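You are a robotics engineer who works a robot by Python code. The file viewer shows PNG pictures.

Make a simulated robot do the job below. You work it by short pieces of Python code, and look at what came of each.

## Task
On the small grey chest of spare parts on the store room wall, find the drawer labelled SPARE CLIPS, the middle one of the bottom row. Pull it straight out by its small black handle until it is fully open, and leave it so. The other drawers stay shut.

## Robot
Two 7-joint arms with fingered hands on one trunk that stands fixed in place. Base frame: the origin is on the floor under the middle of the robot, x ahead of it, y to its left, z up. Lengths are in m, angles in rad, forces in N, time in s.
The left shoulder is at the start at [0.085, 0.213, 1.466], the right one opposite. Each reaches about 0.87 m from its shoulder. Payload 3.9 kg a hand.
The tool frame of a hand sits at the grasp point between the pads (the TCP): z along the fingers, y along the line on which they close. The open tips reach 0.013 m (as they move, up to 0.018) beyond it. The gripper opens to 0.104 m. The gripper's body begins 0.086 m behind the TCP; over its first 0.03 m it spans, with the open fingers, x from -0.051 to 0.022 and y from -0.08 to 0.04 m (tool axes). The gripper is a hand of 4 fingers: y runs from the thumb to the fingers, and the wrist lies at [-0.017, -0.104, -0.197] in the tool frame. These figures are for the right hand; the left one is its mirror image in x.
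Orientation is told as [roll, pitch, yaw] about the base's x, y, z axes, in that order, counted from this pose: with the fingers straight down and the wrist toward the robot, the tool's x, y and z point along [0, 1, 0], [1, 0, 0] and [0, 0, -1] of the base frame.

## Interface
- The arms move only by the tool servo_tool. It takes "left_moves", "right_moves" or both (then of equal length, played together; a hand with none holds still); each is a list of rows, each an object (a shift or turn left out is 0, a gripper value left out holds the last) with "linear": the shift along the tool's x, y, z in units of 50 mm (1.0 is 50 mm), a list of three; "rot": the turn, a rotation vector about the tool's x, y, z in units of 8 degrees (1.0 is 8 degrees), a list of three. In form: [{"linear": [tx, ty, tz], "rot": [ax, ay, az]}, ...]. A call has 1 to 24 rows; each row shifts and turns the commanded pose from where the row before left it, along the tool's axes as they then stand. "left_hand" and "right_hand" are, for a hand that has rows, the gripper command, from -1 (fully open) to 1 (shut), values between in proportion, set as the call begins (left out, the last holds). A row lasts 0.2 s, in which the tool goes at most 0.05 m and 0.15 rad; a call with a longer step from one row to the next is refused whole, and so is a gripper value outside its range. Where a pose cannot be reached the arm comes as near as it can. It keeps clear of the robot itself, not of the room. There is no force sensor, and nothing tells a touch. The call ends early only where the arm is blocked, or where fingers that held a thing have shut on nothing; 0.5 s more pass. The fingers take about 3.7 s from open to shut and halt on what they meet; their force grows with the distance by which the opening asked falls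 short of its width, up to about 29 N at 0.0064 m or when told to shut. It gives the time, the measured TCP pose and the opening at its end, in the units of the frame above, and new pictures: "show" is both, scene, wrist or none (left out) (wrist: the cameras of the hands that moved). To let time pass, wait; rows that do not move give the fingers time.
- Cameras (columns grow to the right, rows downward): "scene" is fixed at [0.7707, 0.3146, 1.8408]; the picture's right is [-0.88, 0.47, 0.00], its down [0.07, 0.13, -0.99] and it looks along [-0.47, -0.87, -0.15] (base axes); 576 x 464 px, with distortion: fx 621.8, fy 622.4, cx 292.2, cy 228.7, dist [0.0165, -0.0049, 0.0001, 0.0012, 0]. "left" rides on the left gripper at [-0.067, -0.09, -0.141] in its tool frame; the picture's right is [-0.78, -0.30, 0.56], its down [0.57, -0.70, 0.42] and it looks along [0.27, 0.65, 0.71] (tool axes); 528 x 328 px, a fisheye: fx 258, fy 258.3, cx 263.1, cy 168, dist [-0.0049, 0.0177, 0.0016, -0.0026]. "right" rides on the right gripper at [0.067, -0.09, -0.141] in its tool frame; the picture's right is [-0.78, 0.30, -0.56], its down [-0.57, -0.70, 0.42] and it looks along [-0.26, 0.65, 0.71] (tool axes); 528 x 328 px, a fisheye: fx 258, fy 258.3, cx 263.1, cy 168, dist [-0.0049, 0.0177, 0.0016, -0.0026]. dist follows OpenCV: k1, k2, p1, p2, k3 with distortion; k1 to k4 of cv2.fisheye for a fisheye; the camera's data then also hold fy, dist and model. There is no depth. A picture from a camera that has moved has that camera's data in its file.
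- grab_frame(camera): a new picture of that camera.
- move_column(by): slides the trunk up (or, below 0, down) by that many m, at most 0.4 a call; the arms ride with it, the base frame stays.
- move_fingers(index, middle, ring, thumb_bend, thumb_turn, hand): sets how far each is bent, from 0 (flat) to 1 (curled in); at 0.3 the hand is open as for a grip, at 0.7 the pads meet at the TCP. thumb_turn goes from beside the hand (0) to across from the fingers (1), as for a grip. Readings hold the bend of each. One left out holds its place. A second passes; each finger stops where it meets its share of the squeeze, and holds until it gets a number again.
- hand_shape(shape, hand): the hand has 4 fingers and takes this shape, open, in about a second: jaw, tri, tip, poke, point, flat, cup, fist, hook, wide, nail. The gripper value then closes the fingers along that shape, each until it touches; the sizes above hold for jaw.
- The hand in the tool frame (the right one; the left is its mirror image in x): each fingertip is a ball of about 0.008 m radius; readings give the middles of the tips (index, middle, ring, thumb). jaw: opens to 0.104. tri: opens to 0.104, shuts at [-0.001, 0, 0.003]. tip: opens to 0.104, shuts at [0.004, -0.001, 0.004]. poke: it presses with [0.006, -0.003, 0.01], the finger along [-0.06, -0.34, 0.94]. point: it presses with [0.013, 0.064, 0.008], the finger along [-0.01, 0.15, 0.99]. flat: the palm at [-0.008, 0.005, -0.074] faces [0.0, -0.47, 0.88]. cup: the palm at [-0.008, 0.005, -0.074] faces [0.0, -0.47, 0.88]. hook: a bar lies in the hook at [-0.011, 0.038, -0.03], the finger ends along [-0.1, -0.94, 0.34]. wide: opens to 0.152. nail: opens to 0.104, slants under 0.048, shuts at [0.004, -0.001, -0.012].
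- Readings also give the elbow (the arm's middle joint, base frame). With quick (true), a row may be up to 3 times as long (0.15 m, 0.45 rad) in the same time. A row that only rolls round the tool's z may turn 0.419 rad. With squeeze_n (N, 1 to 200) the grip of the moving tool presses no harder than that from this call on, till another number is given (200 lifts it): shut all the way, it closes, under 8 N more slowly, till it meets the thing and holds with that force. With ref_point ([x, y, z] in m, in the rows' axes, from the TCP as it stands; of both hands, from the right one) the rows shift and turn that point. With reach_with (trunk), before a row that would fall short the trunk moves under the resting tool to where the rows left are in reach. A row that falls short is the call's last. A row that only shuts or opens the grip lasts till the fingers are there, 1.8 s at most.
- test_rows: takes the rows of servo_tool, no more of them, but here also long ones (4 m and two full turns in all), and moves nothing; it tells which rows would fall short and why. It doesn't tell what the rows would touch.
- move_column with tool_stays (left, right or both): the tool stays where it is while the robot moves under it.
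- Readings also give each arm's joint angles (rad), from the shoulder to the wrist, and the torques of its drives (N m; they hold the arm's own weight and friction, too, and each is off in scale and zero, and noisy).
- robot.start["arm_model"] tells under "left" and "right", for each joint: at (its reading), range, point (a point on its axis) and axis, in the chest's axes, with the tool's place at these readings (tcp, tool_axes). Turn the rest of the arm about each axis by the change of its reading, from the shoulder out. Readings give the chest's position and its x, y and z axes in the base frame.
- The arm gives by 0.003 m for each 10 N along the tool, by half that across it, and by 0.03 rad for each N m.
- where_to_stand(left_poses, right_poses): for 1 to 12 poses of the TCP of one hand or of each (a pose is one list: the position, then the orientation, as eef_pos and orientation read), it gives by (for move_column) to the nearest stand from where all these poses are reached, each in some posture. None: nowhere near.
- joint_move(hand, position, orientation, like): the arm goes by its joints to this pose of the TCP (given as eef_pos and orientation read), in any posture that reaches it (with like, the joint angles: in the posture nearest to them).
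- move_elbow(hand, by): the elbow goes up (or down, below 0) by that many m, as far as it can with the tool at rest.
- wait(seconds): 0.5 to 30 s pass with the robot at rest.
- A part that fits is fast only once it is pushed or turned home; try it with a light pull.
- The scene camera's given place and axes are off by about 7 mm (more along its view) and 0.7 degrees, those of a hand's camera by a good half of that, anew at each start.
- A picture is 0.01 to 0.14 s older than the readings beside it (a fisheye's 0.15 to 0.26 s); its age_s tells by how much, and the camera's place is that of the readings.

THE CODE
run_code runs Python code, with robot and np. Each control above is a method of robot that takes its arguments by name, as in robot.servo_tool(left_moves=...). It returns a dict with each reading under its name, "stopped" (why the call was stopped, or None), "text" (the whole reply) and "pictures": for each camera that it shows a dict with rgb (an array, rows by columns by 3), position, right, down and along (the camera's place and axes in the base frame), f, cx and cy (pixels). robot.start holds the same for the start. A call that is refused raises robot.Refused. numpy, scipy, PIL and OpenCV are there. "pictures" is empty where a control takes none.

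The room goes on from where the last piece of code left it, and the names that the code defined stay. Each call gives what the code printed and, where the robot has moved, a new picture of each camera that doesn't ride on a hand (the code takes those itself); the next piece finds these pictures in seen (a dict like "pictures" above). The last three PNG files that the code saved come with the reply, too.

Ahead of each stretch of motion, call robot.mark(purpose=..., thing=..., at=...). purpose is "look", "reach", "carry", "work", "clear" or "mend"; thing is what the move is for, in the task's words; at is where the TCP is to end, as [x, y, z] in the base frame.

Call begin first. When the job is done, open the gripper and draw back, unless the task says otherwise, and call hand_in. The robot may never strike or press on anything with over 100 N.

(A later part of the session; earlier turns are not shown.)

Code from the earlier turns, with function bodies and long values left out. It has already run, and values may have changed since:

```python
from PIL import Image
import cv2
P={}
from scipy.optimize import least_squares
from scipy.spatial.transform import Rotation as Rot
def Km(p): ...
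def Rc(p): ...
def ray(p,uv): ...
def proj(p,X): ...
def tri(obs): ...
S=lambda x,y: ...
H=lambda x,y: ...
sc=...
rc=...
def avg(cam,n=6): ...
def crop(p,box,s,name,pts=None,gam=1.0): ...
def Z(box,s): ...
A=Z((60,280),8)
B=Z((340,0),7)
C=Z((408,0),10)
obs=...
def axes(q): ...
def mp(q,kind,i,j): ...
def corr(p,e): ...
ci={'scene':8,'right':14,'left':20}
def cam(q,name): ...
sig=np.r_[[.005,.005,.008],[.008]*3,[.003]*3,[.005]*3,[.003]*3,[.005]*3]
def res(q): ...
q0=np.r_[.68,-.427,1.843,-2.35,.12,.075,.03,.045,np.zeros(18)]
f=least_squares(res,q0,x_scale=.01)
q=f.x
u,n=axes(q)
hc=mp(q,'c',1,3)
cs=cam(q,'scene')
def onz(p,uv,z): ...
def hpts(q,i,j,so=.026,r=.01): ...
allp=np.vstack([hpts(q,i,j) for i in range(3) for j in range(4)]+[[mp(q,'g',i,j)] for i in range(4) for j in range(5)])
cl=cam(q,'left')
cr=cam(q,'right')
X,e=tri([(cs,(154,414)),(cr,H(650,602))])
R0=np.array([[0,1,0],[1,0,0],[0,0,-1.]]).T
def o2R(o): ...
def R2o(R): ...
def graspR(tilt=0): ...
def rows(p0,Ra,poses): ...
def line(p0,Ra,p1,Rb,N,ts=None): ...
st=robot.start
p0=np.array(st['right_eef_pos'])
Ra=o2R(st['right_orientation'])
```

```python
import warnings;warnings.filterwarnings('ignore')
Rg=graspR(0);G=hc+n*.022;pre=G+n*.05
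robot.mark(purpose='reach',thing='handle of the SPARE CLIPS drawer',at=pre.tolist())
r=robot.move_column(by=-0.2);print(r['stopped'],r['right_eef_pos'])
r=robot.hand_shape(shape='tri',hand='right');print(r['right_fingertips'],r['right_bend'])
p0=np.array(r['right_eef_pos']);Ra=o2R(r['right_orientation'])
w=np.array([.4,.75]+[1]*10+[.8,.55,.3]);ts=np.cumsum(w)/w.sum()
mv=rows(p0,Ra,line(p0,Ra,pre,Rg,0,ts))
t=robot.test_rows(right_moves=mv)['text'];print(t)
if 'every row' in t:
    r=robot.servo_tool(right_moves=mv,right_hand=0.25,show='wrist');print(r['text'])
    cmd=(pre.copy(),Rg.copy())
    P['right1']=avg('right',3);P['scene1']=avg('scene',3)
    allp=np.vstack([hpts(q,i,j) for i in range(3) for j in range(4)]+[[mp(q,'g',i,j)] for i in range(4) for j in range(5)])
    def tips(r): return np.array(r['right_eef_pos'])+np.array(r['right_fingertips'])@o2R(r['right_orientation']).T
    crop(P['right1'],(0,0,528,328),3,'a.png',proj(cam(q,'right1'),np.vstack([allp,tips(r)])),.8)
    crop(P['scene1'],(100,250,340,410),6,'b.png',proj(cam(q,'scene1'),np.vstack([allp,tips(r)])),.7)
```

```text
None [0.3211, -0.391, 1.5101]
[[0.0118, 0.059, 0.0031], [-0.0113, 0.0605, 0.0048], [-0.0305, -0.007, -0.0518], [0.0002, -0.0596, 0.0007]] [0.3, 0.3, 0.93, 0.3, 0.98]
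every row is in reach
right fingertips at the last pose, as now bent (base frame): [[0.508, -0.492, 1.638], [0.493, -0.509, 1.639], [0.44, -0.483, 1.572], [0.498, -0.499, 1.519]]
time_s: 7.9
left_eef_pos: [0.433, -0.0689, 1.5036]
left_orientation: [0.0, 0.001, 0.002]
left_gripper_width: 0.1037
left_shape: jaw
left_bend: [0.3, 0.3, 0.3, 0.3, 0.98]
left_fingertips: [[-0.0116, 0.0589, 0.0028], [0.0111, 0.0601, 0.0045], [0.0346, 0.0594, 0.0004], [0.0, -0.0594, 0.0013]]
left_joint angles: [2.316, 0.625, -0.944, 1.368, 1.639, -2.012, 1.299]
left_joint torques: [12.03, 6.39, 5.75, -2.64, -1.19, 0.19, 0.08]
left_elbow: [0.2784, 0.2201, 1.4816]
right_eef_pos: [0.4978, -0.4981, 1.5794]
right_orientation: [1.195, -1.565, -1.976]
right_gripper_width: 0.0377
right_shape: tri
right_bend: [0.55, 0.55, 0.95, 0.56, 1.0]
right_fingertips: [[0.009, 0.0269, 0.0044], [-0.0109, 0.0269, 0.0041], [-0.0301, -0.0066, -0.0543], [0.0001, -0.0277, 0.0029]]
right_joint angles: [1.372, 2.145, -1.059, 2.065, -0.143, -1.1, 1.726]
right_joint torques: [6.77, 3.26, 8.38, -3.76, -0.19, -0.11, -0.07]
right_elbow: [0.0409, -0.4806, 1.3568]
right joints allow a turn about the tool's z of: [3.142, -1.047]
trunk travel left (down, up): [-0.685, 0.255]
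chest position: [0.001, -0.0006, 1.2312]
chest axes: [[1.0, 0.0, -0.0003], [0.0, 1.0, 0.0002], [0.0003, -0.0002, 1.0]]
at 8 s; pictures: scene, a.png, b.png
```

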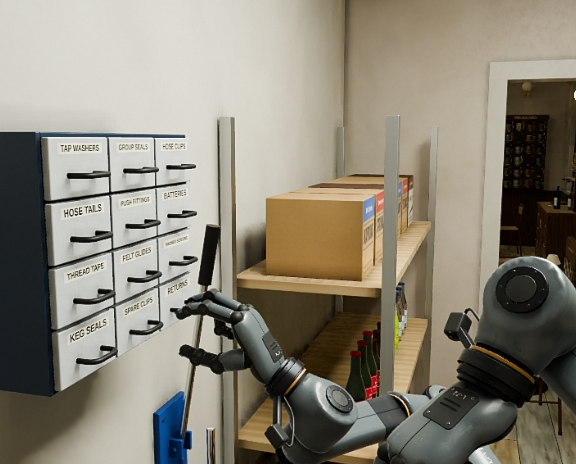

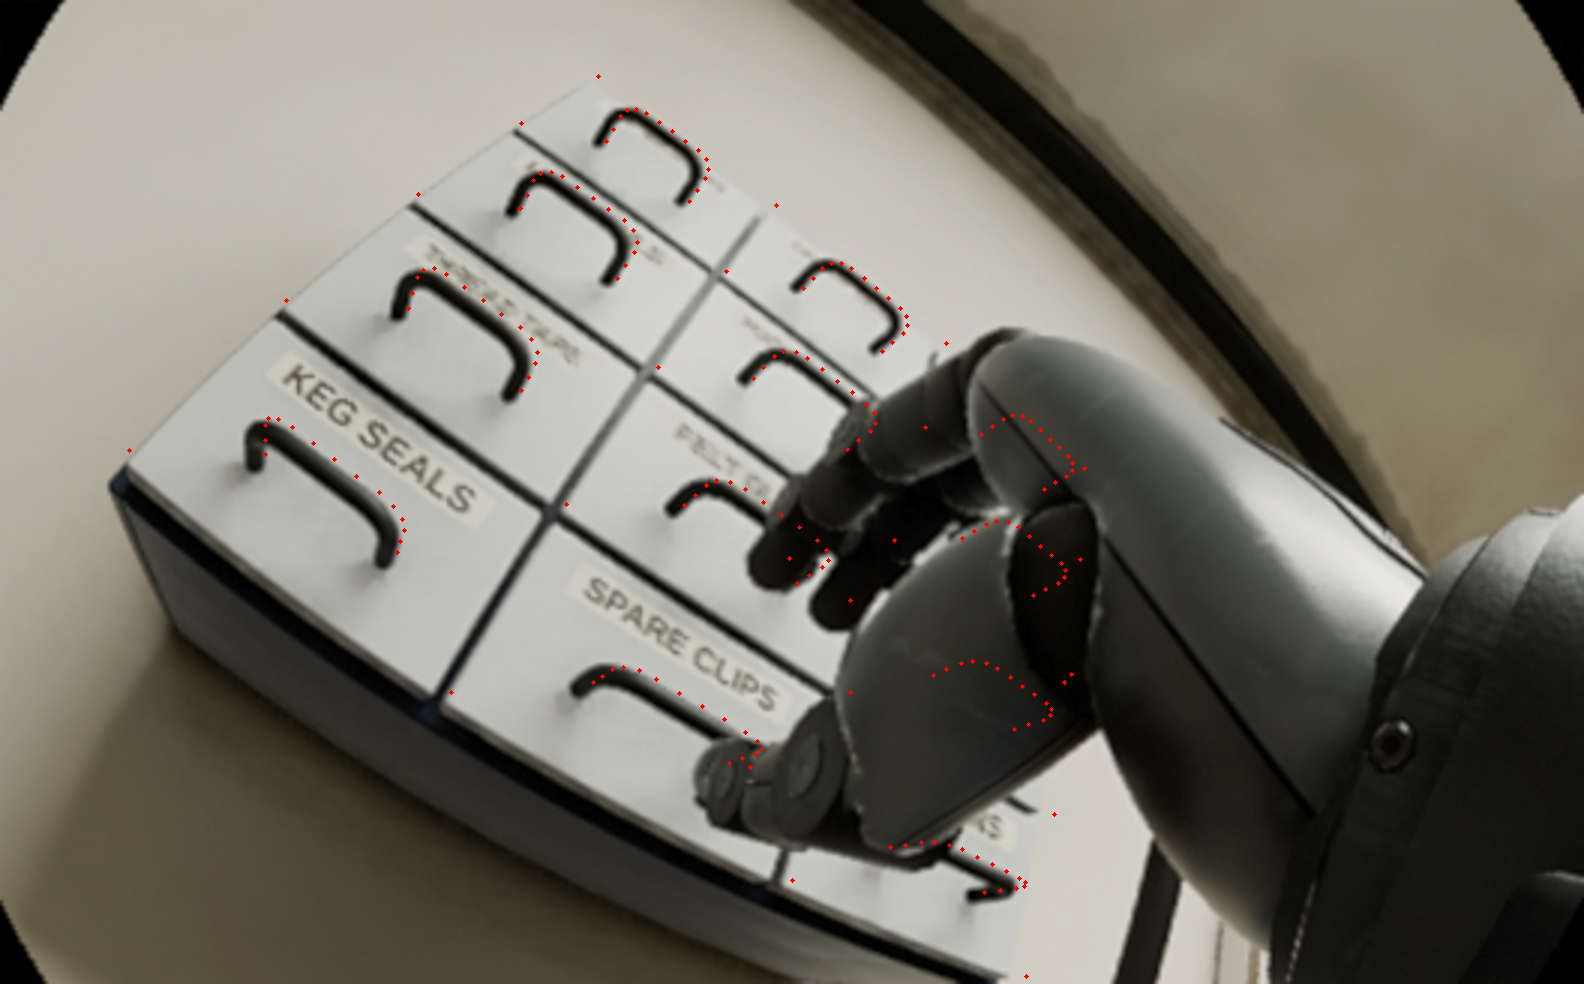

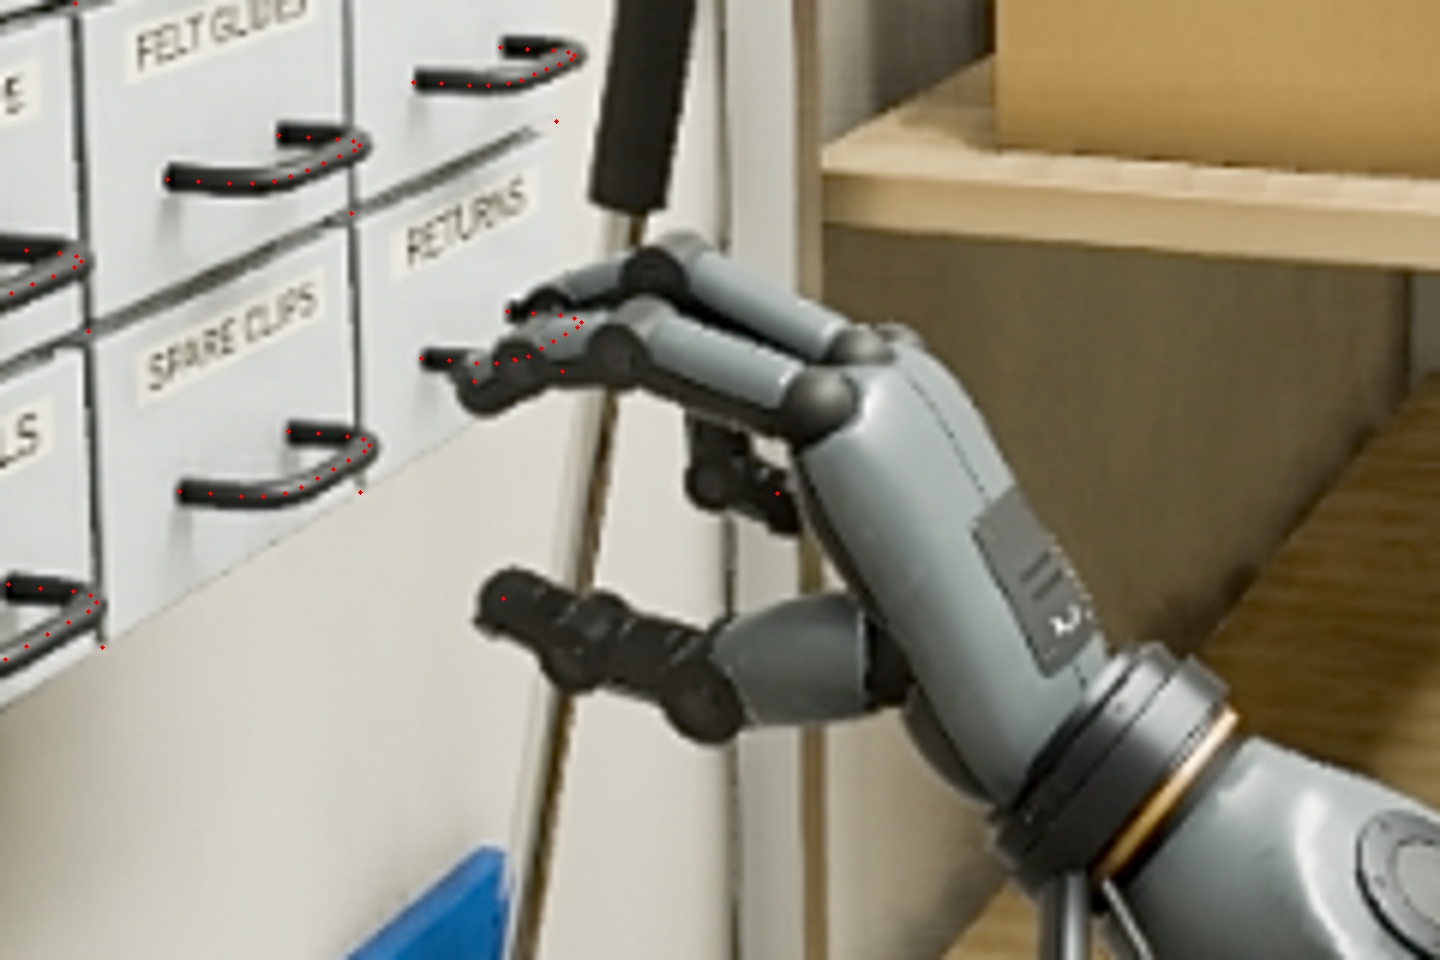

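```python
D=Z((0,0),3);E=Z((100,250),6)
for k,v in {(0,1):(514,131),(0,2):(410,205),(0,3):(277,313),(0,4):(128,464),(1,1):(715,274),(1,2):(645,373),(1,3):(551,512),(1,4):(437,701),(2,4):(776,882)}.items(): obs.append(('right1','g',*k,D(*v)))
for (k,i,j),v in {('l',0,0):(599,143),('r',0,0):(682,202),('l',0,1):(512,212),('r',0,1):(608,281),('l',0,2):(398,315),('r',0,2):(510,396),('l',0,3):(255,464),('r',0,3):(384,561),('l',1,0):(796,288),('r',1,0):(876,349),('l',1,1):(744,380),('l',1,2):(673,510),('l',1,3):(579,689),('r',2,3):(972,896)}.items(): obs.append(('right1',k,i,j,D(*v)))
T=tips(r);rpre=r
ex=[('right1',T[0],D(777,562)),('right1',T[1],D(837,605)),('scene1',T[3],E(508,598)),('scene1',T[0],E(483,387))]
def res2(q): return np.r_[res(q),np.concatenate([(proj(cam(q,c),X)[0]-uv)/1.0 for c,X,uv in ex])]
f=least_squares(res2,q,x_scale=.01,loss='soft_l1');q=f.x
print(q,np.degrees(q[3]),np.sqrt(np.mean(f.fun**2)))
hc0=hc;u,n=axes(q);hc=mp(q,'c',1,3);print(hc,(hc-hc0)@u,(hc-hc0)@n,f.fun[-8:])
allp=np.vstack([hpts(q,i,j) for i in range(3) for j in range(4)]+[[mp(q,'g',i,j)] for i in range(4) for j in range(5)])
crop(P['right1'],(0,0,528,328),3,'a.png',proj(cam(q,'right1'),np.vstack([allp,T])),.8)
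crop(P['scene1'],(100,250,340,410),6,'b.png',proj(cam(q,'scene1'),np.vstack([allp,T])),.7)
# depth of the carcass
c1=cam(q,'right1');zb=mp(q,'g',0,4)[2]
for dz in(.004,.006,.008):
    print([((onz(c1,D(*v),zb-dz)-hc)@u,(onz(c1,D(*v),zb-dz)-hc)@n) for v in[(110,488),(175,630)]])
```

```text
[ 0.6771 -0.4249  1.8485 -2.3604  0.1188  0.0743  0.0249  0.0468  0.0039 -0.0016 -0.0013 -0.0126 -0.0011 -0.0021  0.0036 -0.0025  0.0037  0.0067
  0.0087 -0.0057  0.001  -0.003  -0.001  -0.0012 -0.0026  0.0032] -135.24126582805366 1.3388176010468602
[ 0.5505 -0.5504  1.5786] -0.0003210222139800423 -0.0014673720729218792 [-0.8594  0.4745 -0.2709  0.0891  0.2402 -0.3343 -0.4331 -1.2845]
[(np.float64(-0.18345727050525498), np.float64(-0.017393236321398896)), (np.float64(-0.18472782025664575), np.float64(-0.16902945112784443))]
[(np.float64(-0.17891365033034223), np.float64(-0.008538566009578768)), (np.float64(-0.18013627301587556), np.float64(-0.1544548325452508))]
[(np.float64(-0.1743700301554295), np.float64(0.00031610430224137347)), (np.float64(-0.1755447257751054), np.float64(-0.13988021396265723))]
at 8 s; pictures: a.png, b.png
```

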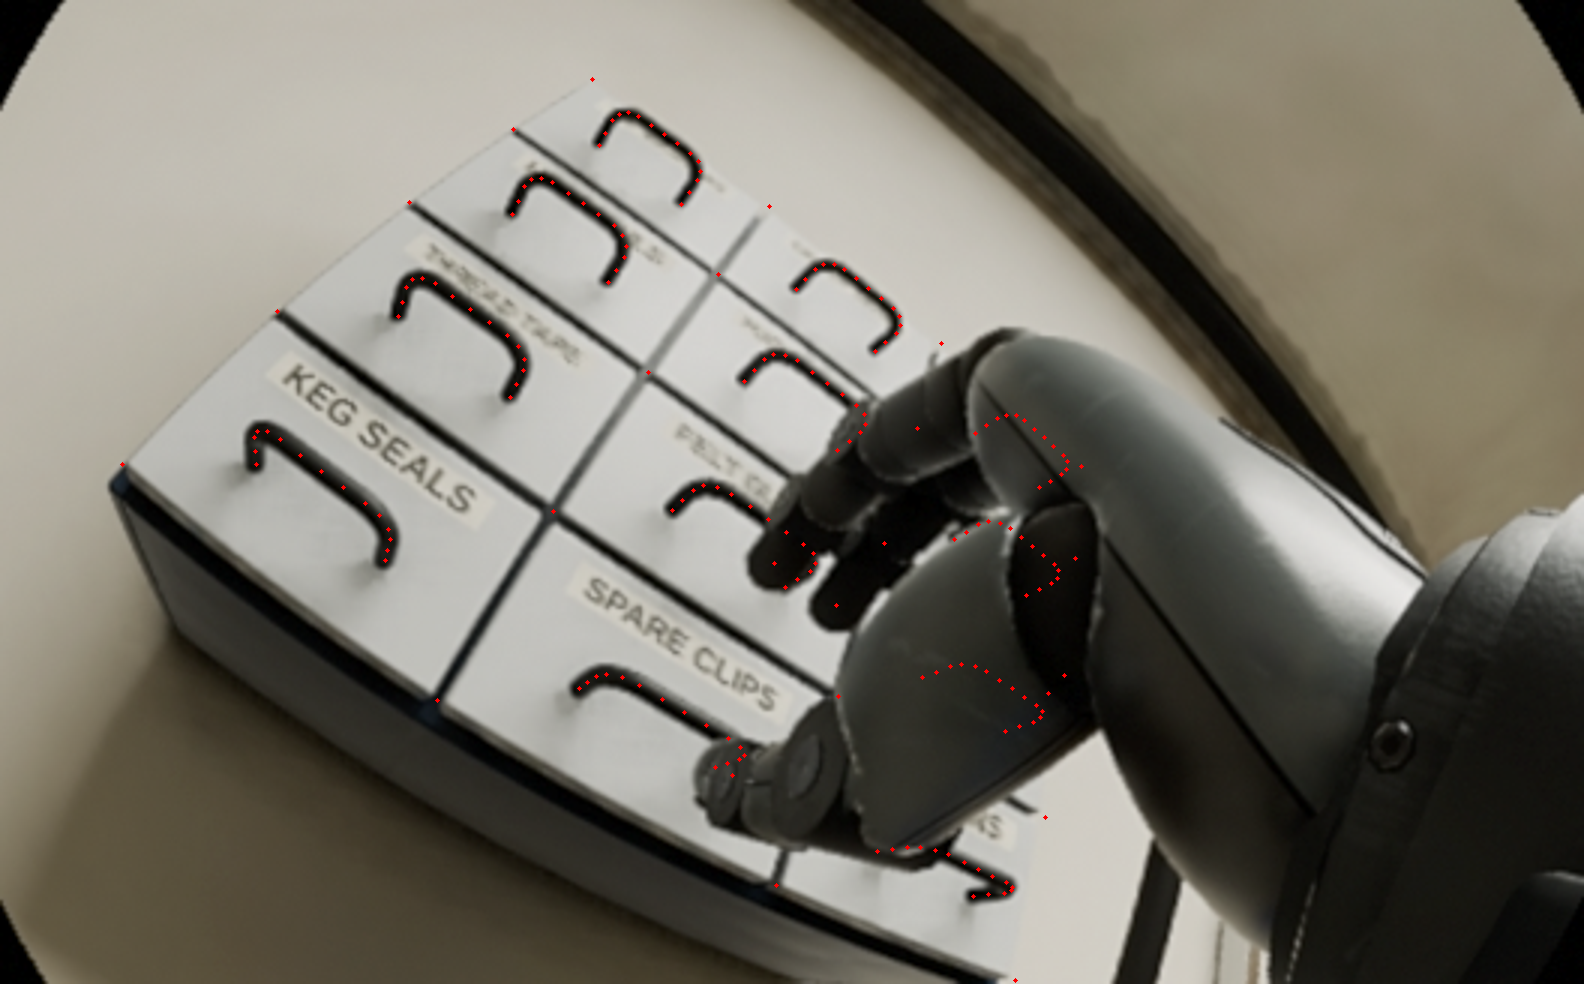

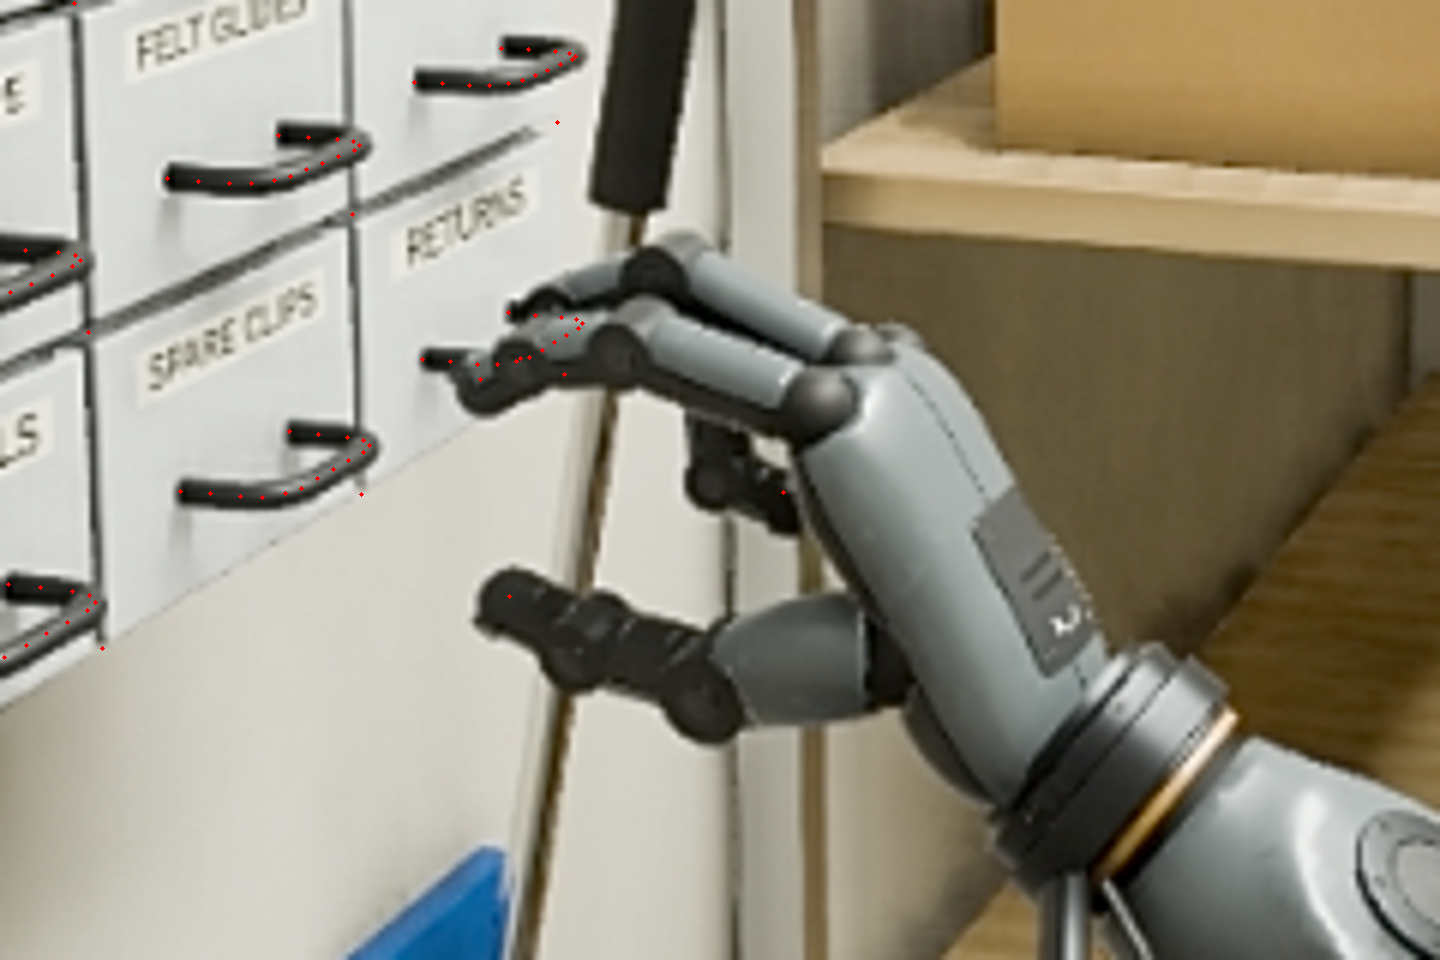

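```python
G=hc+n*.020
robot.mark(purpose='reach',thing='handle of the SPARE CLIPS drawer',at=G.tolist())
pm=np.array(r['right_eef_pos'])
w=np.array([.7,1,1,.7,.35]);ts=np.cumsum(w)/w.sum()
r=robot.servo_tool(right_moves=rows(pm,Rg,line(pm,Rg,G,Rg,0,ts)),right_hand=0.5)
def rep(r):
    d=np.array(r['right_eef_pos'])-hc
    print(r['stopped'],'t',r['time_s'],'u,n,z',np.array([d@u,d@n,d[2]]),'rot',Rot.from_matrix(Rg.T@o2R(r['right_orientation'])).as_rotvec(),'w',r['right_gripper_width'],'\n tips',r['right_fingertips'],'\n tq',r['right_joint torques'],'q',r['right_joint angles'])
rep(r);rfree=r
if r['stopped'] is None and np.linalg.norm(np.array(r['right_eef_pos'])-G)<.003:
    r=robot.servo_tool(right_moves=[{}],right_hand=1,squeeze_n=20);rep(r)
def look(r,d=0):
    pw=avg('right',3);ps=avg('scene',3);P['right9']=pw;P['scene9']=ps
    pts=np.vstack([hpts(q,1,3)+n*d,[mp(q,'g',i,j)+n*d for i in(1,2) for j in (3,4)],tips(r)])
    crop(pw,(0,0,528,328),3,'a.png',proj(cam(q,'right9'),pts),.7)
    crop(ps,(100,250,340,410),6,'b.png',proj(cam(q,'scene9'),pts),.7)
    return pw,ps
L0=look(r)
```

```text
None t 9.1 u,n,z [0.0009 0.02   0.0002] rot [0.0022 0.0018 0.0043] w 0.0264 
 tips [[0.0091, 0.0199, 0.0033], [-0.0107, 0.0214, 0.0033], [-0.0301, -0.0066, -0.0543], [0.0, -0.0205, 0.0039]] 
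 tq [7.71, 4.86, 8.78, -2.93, -0.29, -0.18, 0.02] q [1.339, 2.04, -1.075, 1.871, -0.227, -1.009, 1.777]
None t 10.6 u,n,z [0.001  0.0199 0.0003] rot [0.0018 0.0008 0.0044] w 0.0 
 tips [[0.0075, 0.0049, 0.004], [-0.0111, 0.0054, 0.0037], [-0.03, -0.0074, -0.0552], [-0.0006, -0.0078, 0.003]] 
 tq [7.6, 4.46, 8.79, -2.85, -0.3, -0.25, 0.01] q [1.339, 2.04, -1.075, 1.869, -0.227, -1.007, 1.777]
at 11 s; pictures: scene, a.png, b.png
```

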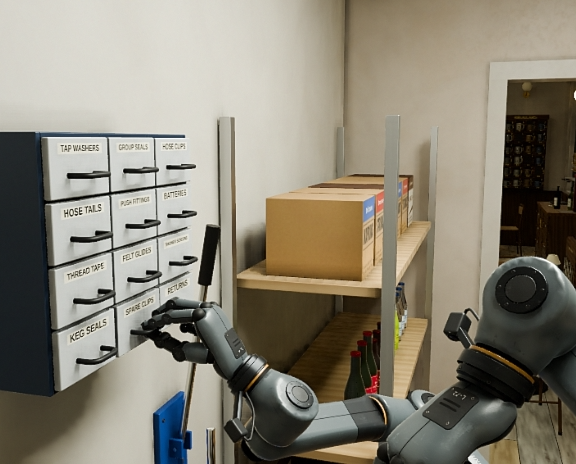

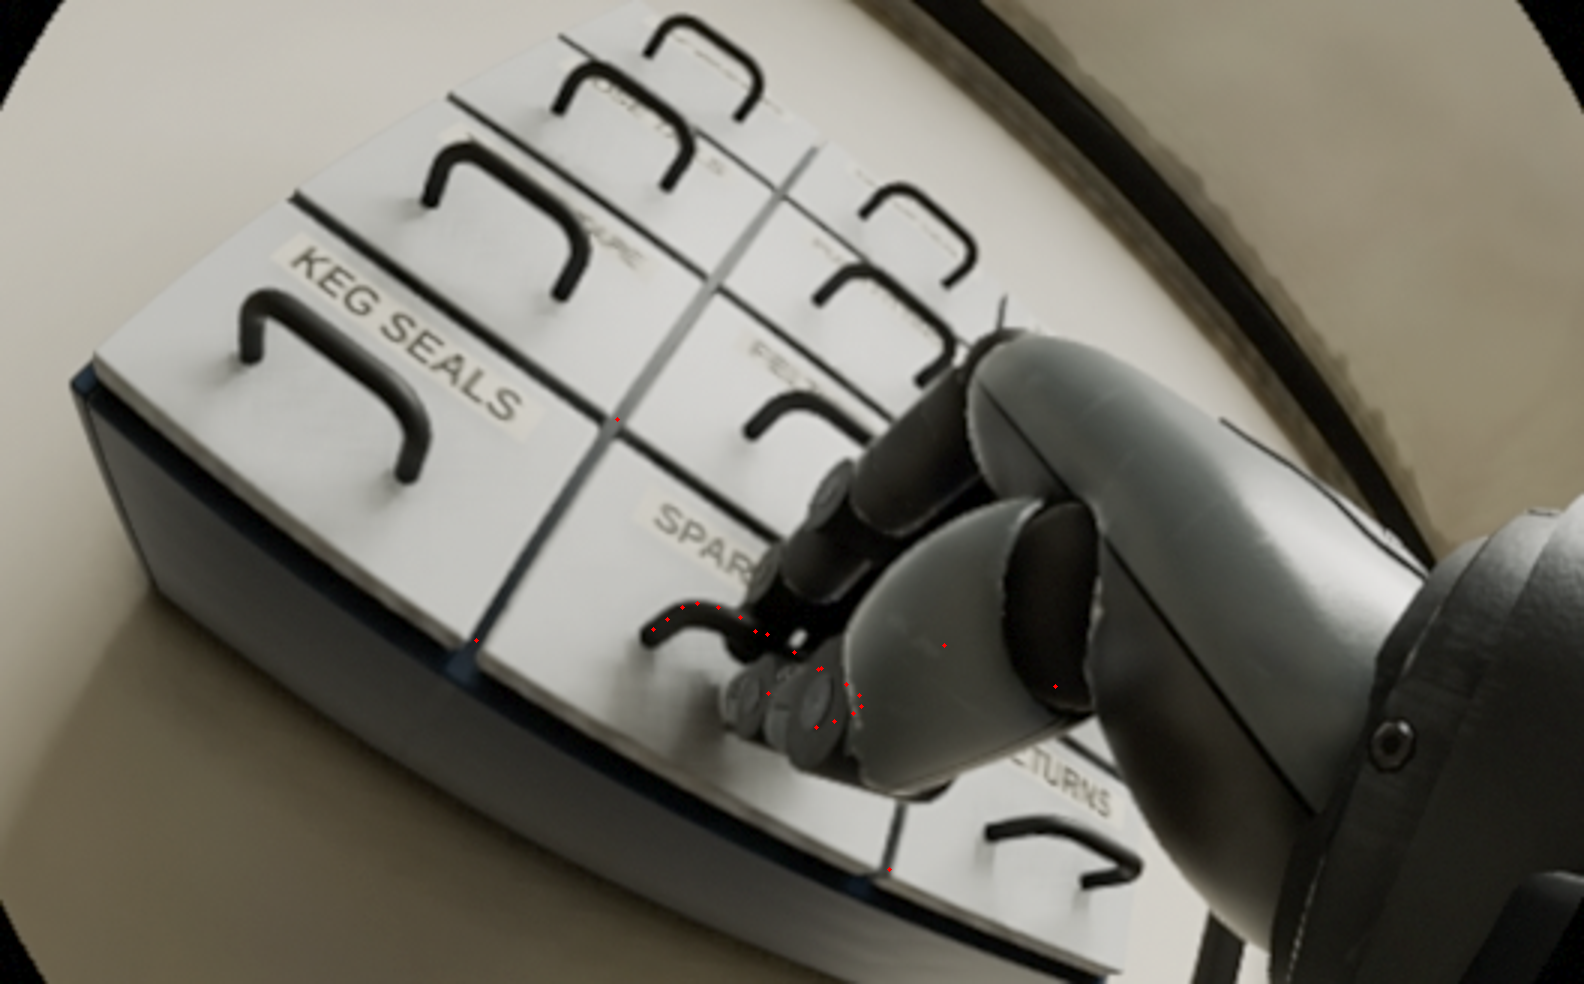

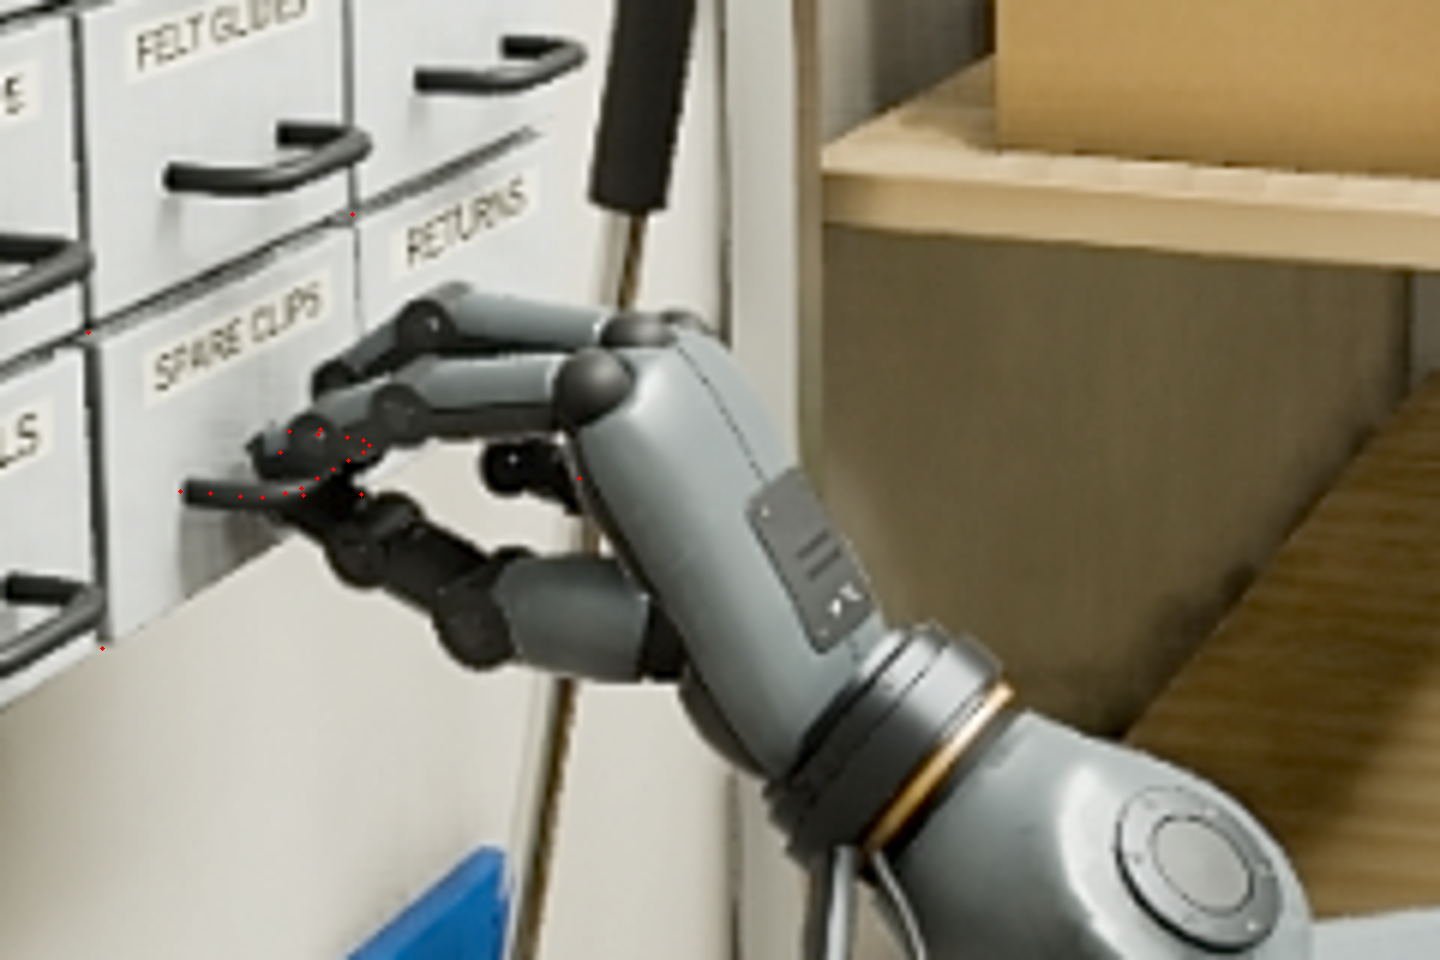

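```python
robot.mark(purpose='work',thing='SPARE CLIPS drawer',at=(G+n*.11).tolist())
def pull(steps): return robot.servo_tool(right_moves=[{'linear':(Rg.T@n*s/.05).tolist()} for s in steps])
r=pull([.004,.008,.011,.012,.012,.012,.009,.007,.005]);pulled=.08;rep(r)
L1=look(r,pulled)
```

```text
None t 13.6 u,n,z [ 0.0008  0.1003 -0.0018] rot [0.0017 0.0048 0.0055] w 0.0 
 tips [[0.0072, 0.0042, 0.0031], [-0.0106, 0.002, 0.0007], [-0.0295, -0.0054, -0.0641], [0.0, -0.004, 0.0013]] 
 tq [7.06, 4.05, 9.18, -3.97, -0.62, -0.19, -0.02] q [1.37, 2.196, -1.033, 2.155, -0.101, -1.145, 1.712]
at 14 s; pictures: scene, a.png, b.png
```

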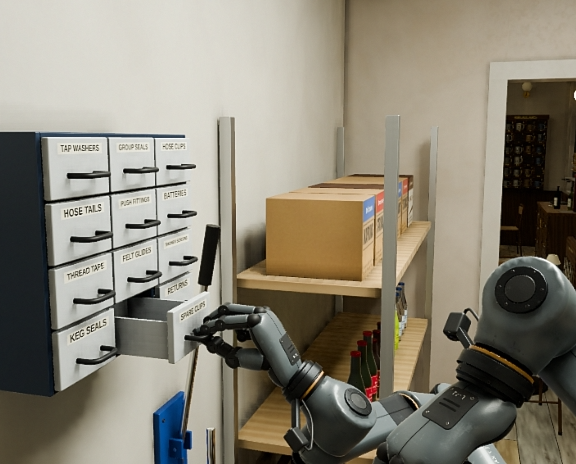

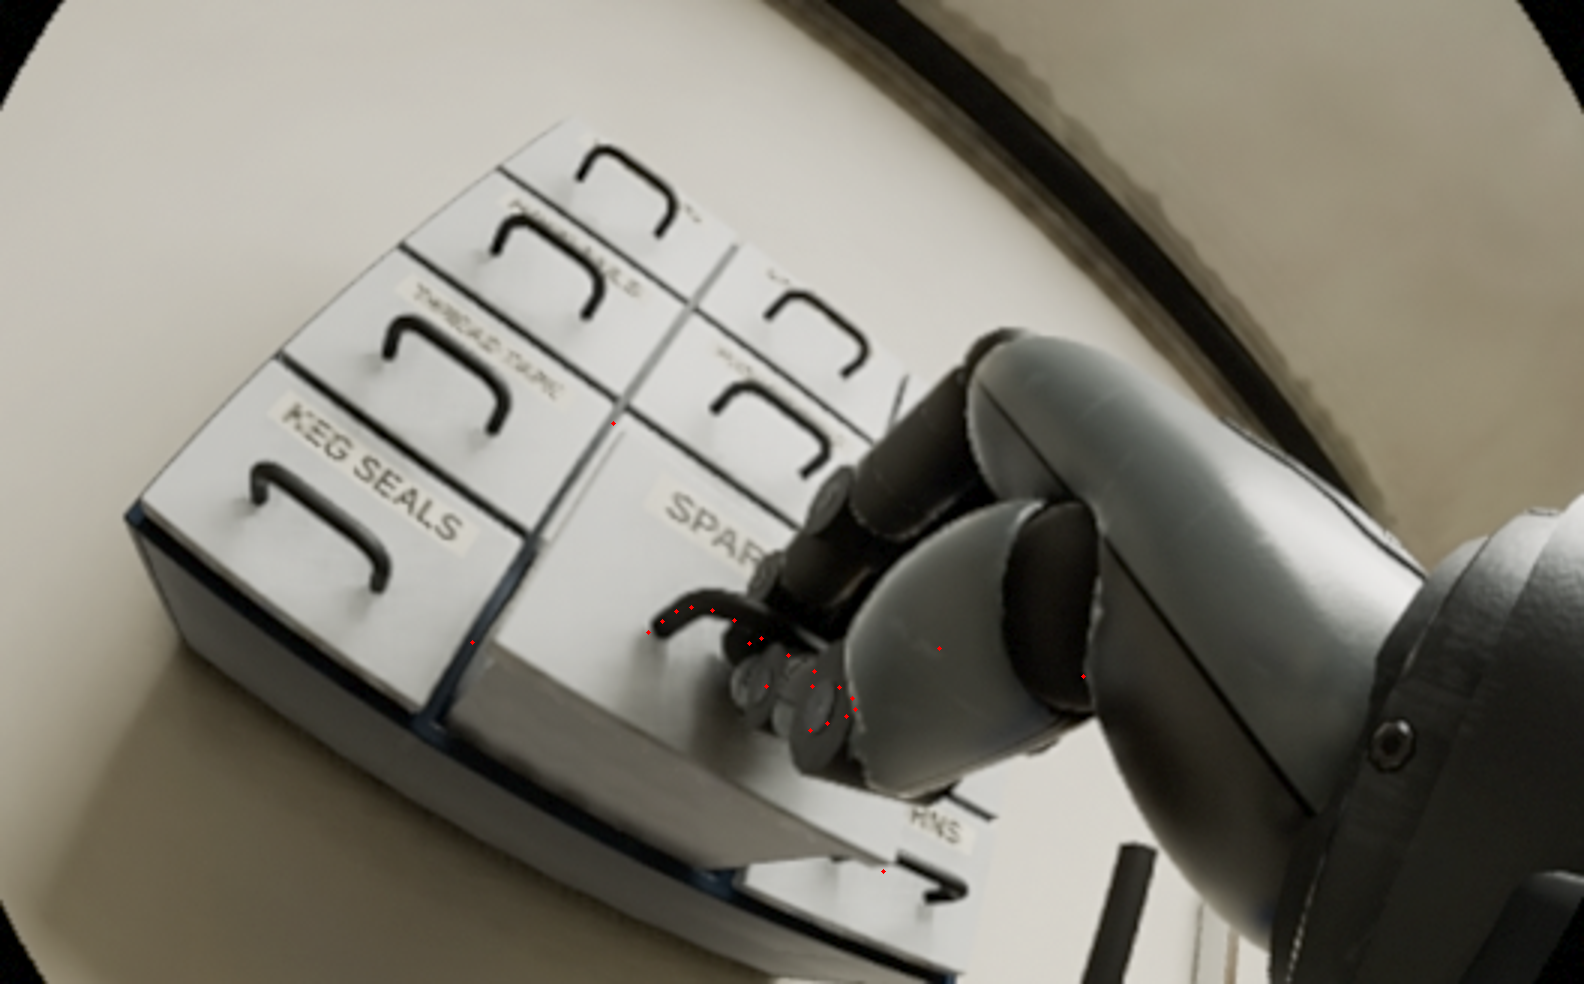

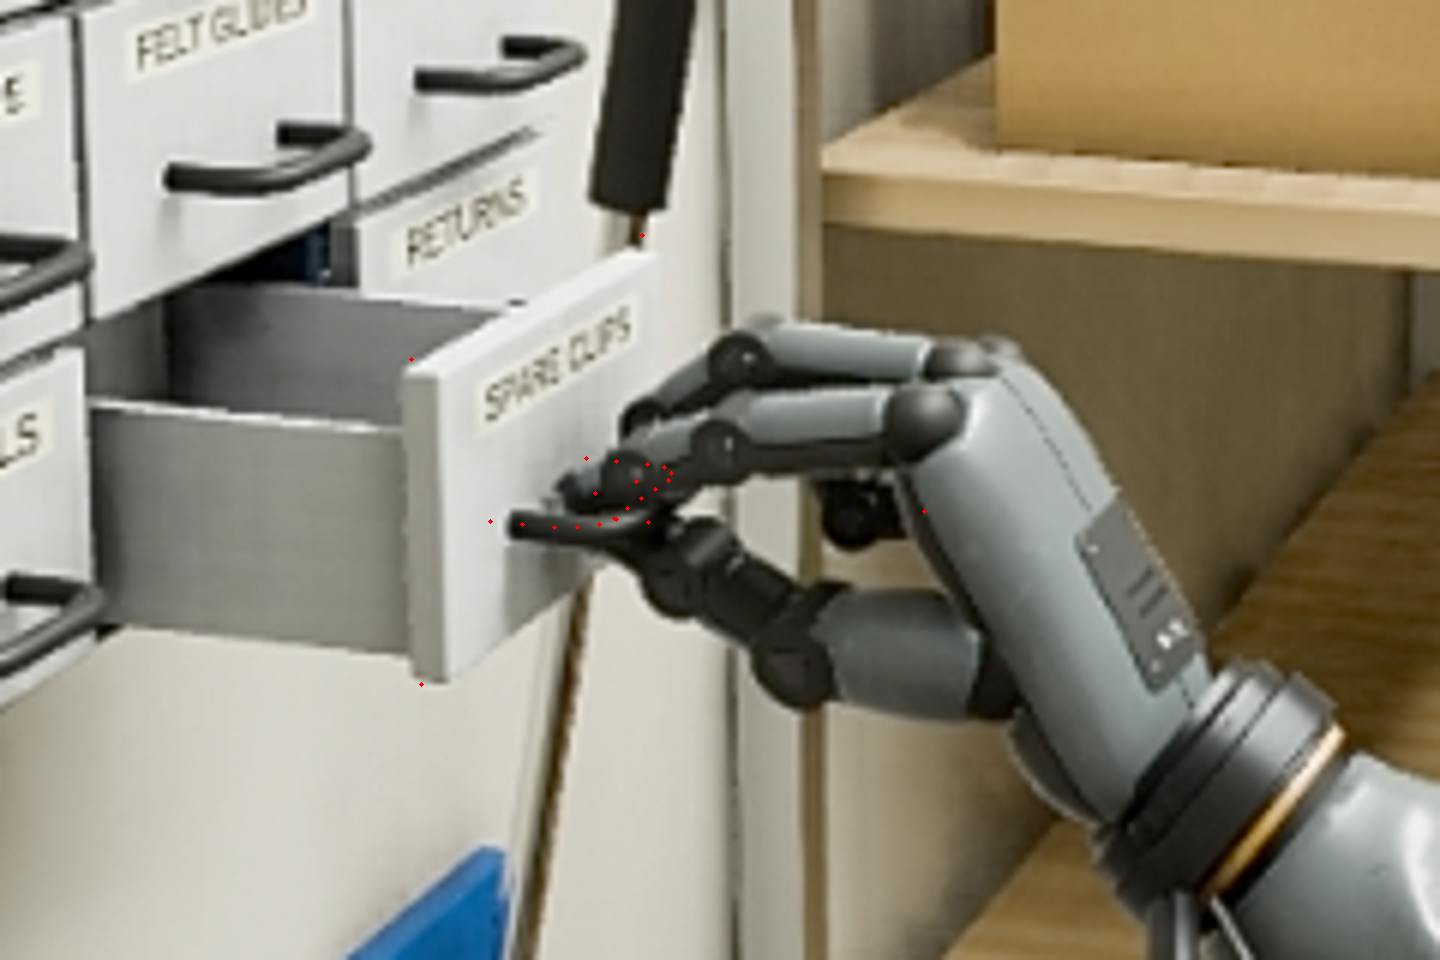

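```python
from scipy.ndimage import map_coordinates
cs=cam(q,'scene')
gu,gz=np.meshgrid(np.linspace(-.05,.045,80),np.linspace(.02,.041,22))
grid=hc+gu.reshape(-1,1)*u+gz.reshape(-1,1)*np.array([0,0,1.])
def patch(rgb,d):
    uv=proj(cs,grid+n*d);a=map_coordinates(rgb.mean(2),[uv[:,1],uv[:,0]],order=1);a-=a.mean();return a/np.linalg.norm(a)
ref=patch(P['scene']['rgb'],0)
def opened(rgb=None):
    if rgb is None: rgb=robot.grab_frame(camera='scene')['pictures']['scene']['rgb']
    ds=np.arange(.06,.14,.0002);s=[patch(rgb,d)@ref for d in ds];k=int(np.argmax(s));return ds[k],s[k]
d0,s=opened();print(d0,s)
for k in range(3):
    r=pull([.004,.004,.002]);pulled+=.01;rep(r)
    d,s=opened();print('pulled',pulled,'drawer',d,s)
    if d-d0<.007 or s<.6 or r['stopped'] or d>.108: break
    d0=d
L2=look(r,d)
```

```text
0.08559999999999984 0.8063507328115919
None t 14.6 u,n,z [ 0.0014  0.1099 -0.0011] rot [0.001  0.0038 0.0047] w 0.0 
 tips [[0.0065, 0.0044, 0.0039], [-0.0106, 0.002, 0.0007], [-0.0295, -0.0054, -0.0641], [0.0002, -0.0051, 0.001]] 
 tq [7.08, 3.86, 9.14, -4.13, -0.79, -0.2, 0.03] q [1.377, 2.211, -1.026, 2.185, -0.086, -1.161, 1.702]
pulled 0.09 drawer 0.09499999999999978 0.7925698283589944
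None t 15.7 u,n,z [ 0.0017  0.1153 -0.0012] rot [0.003  0.0028 0.005 ] w 0.0 
 tips [[0.0065, 0.0044, 0.0039], [-0.0106, 0.002, 0.0007], [-0.0295, -0.0054, -0.0641], [0.0002, -0.0051, 0.001]] 
 tq [7.47, 3.95, 9.35, -2.54, -1.25, -0.18, 0.0] q [1.382, 2.222, -1.018, 2.208, -0.068, -1.175, 1.689]
pulled 0.09999999999999999 drawer 0.10039999999999975 0.7817576893055234
at 16 s; pictures: scene, a.png, b.png
```

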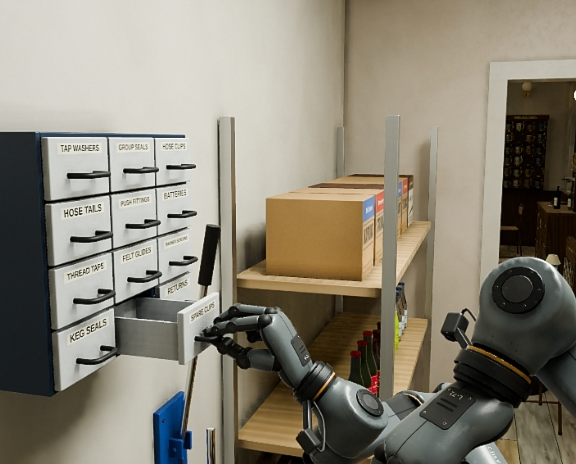

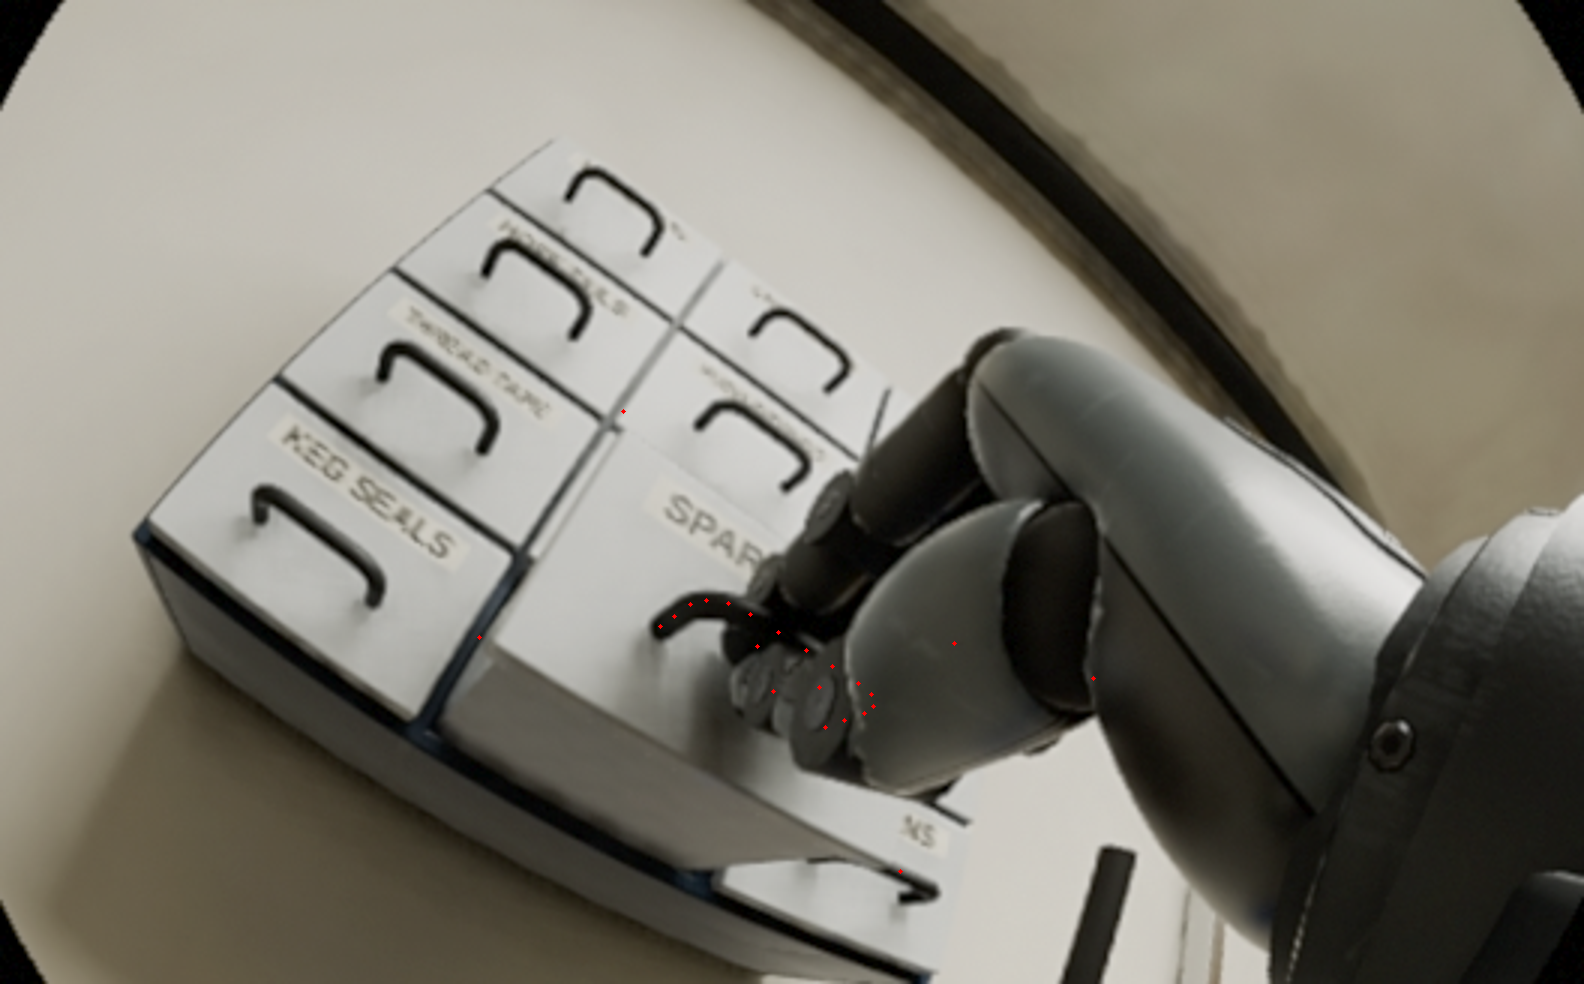

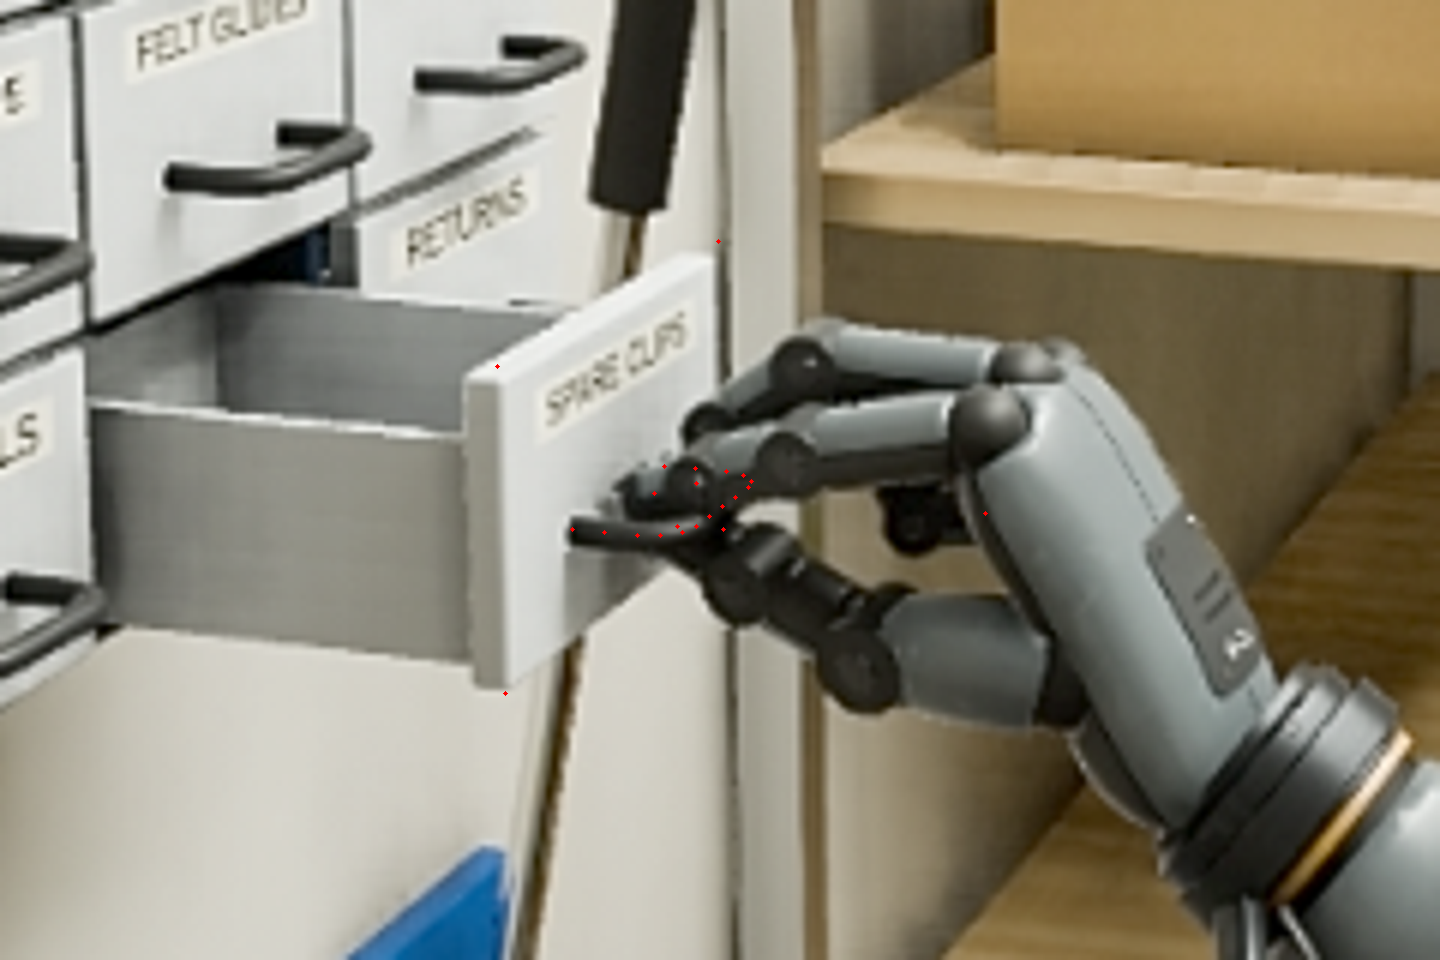

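```python
rb=r
r=pull([.002,.002]);pulled+=.004;rep(r)
print(opened())
M=robot.start['arm_model']['right']
def jac(qj):
    pts=np.array(M['point']);ax=np.array(M['axis']);t=np.array(M['tcp'])
    for i in range(7):
        R=Rot.from_rotvec(ax[i]/np.linalg.norm(ax[i])*(qj[i]-M['at'][i])).as_matrix()
        pts[i+1:]=(pts[i+1:]-pts[i])@R.T+pts[i];ax[i+1:]=ax[i+1:]@R.T;t=R@(t-pts[i])+pts[i]
    return np.cross(ax,t-pts)
base=np.array([7.08,3.86,9.14,-4.13,-.79,-.2,.03])
for x in(rb,r):
    J=jac(x['right_joint angles']);F=np.linalg.lstsq(J,np.array(x['right_joint torques'])-base,rcond=None)[0];print(F@u,F@n,F[2],J@n)
```

```text
None t 16.5 u,n,z [ 0.0008  0.1166 -0.0009] rot [0.0066 0.0008 0.0059] w 0.0 
 tips [[0.0077, 0.0054, 0.0049], [-0.0108, 0.0025, 0.0022], [-0.0295, -0.0054, -0.0641], [0.0, -0.004, 0.001]] 
 tq [7.79, 3.82, 10.49, -0.95, -1.48, -0.3, -0.07] q [1.386, 2.229, -1.016, 2.217, -0.061, -1.176, 1.688]
(np.float64(0.10039999999999975), np.float64(0.7785291531184573))
0.9013190336435628 5.240116566716632 -2.9876197482378966 [ 0.2513  0.025   0.3151  0.2527 -0.1368  0.0024  0.0103]
1.0612268281527697 10.275501795555606 -4.858534824869634 [ 0.2515  0.0247  0.3164  0.2522 -0.1369  0.003   0.0104]
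at 16 s; pictures: scene
```

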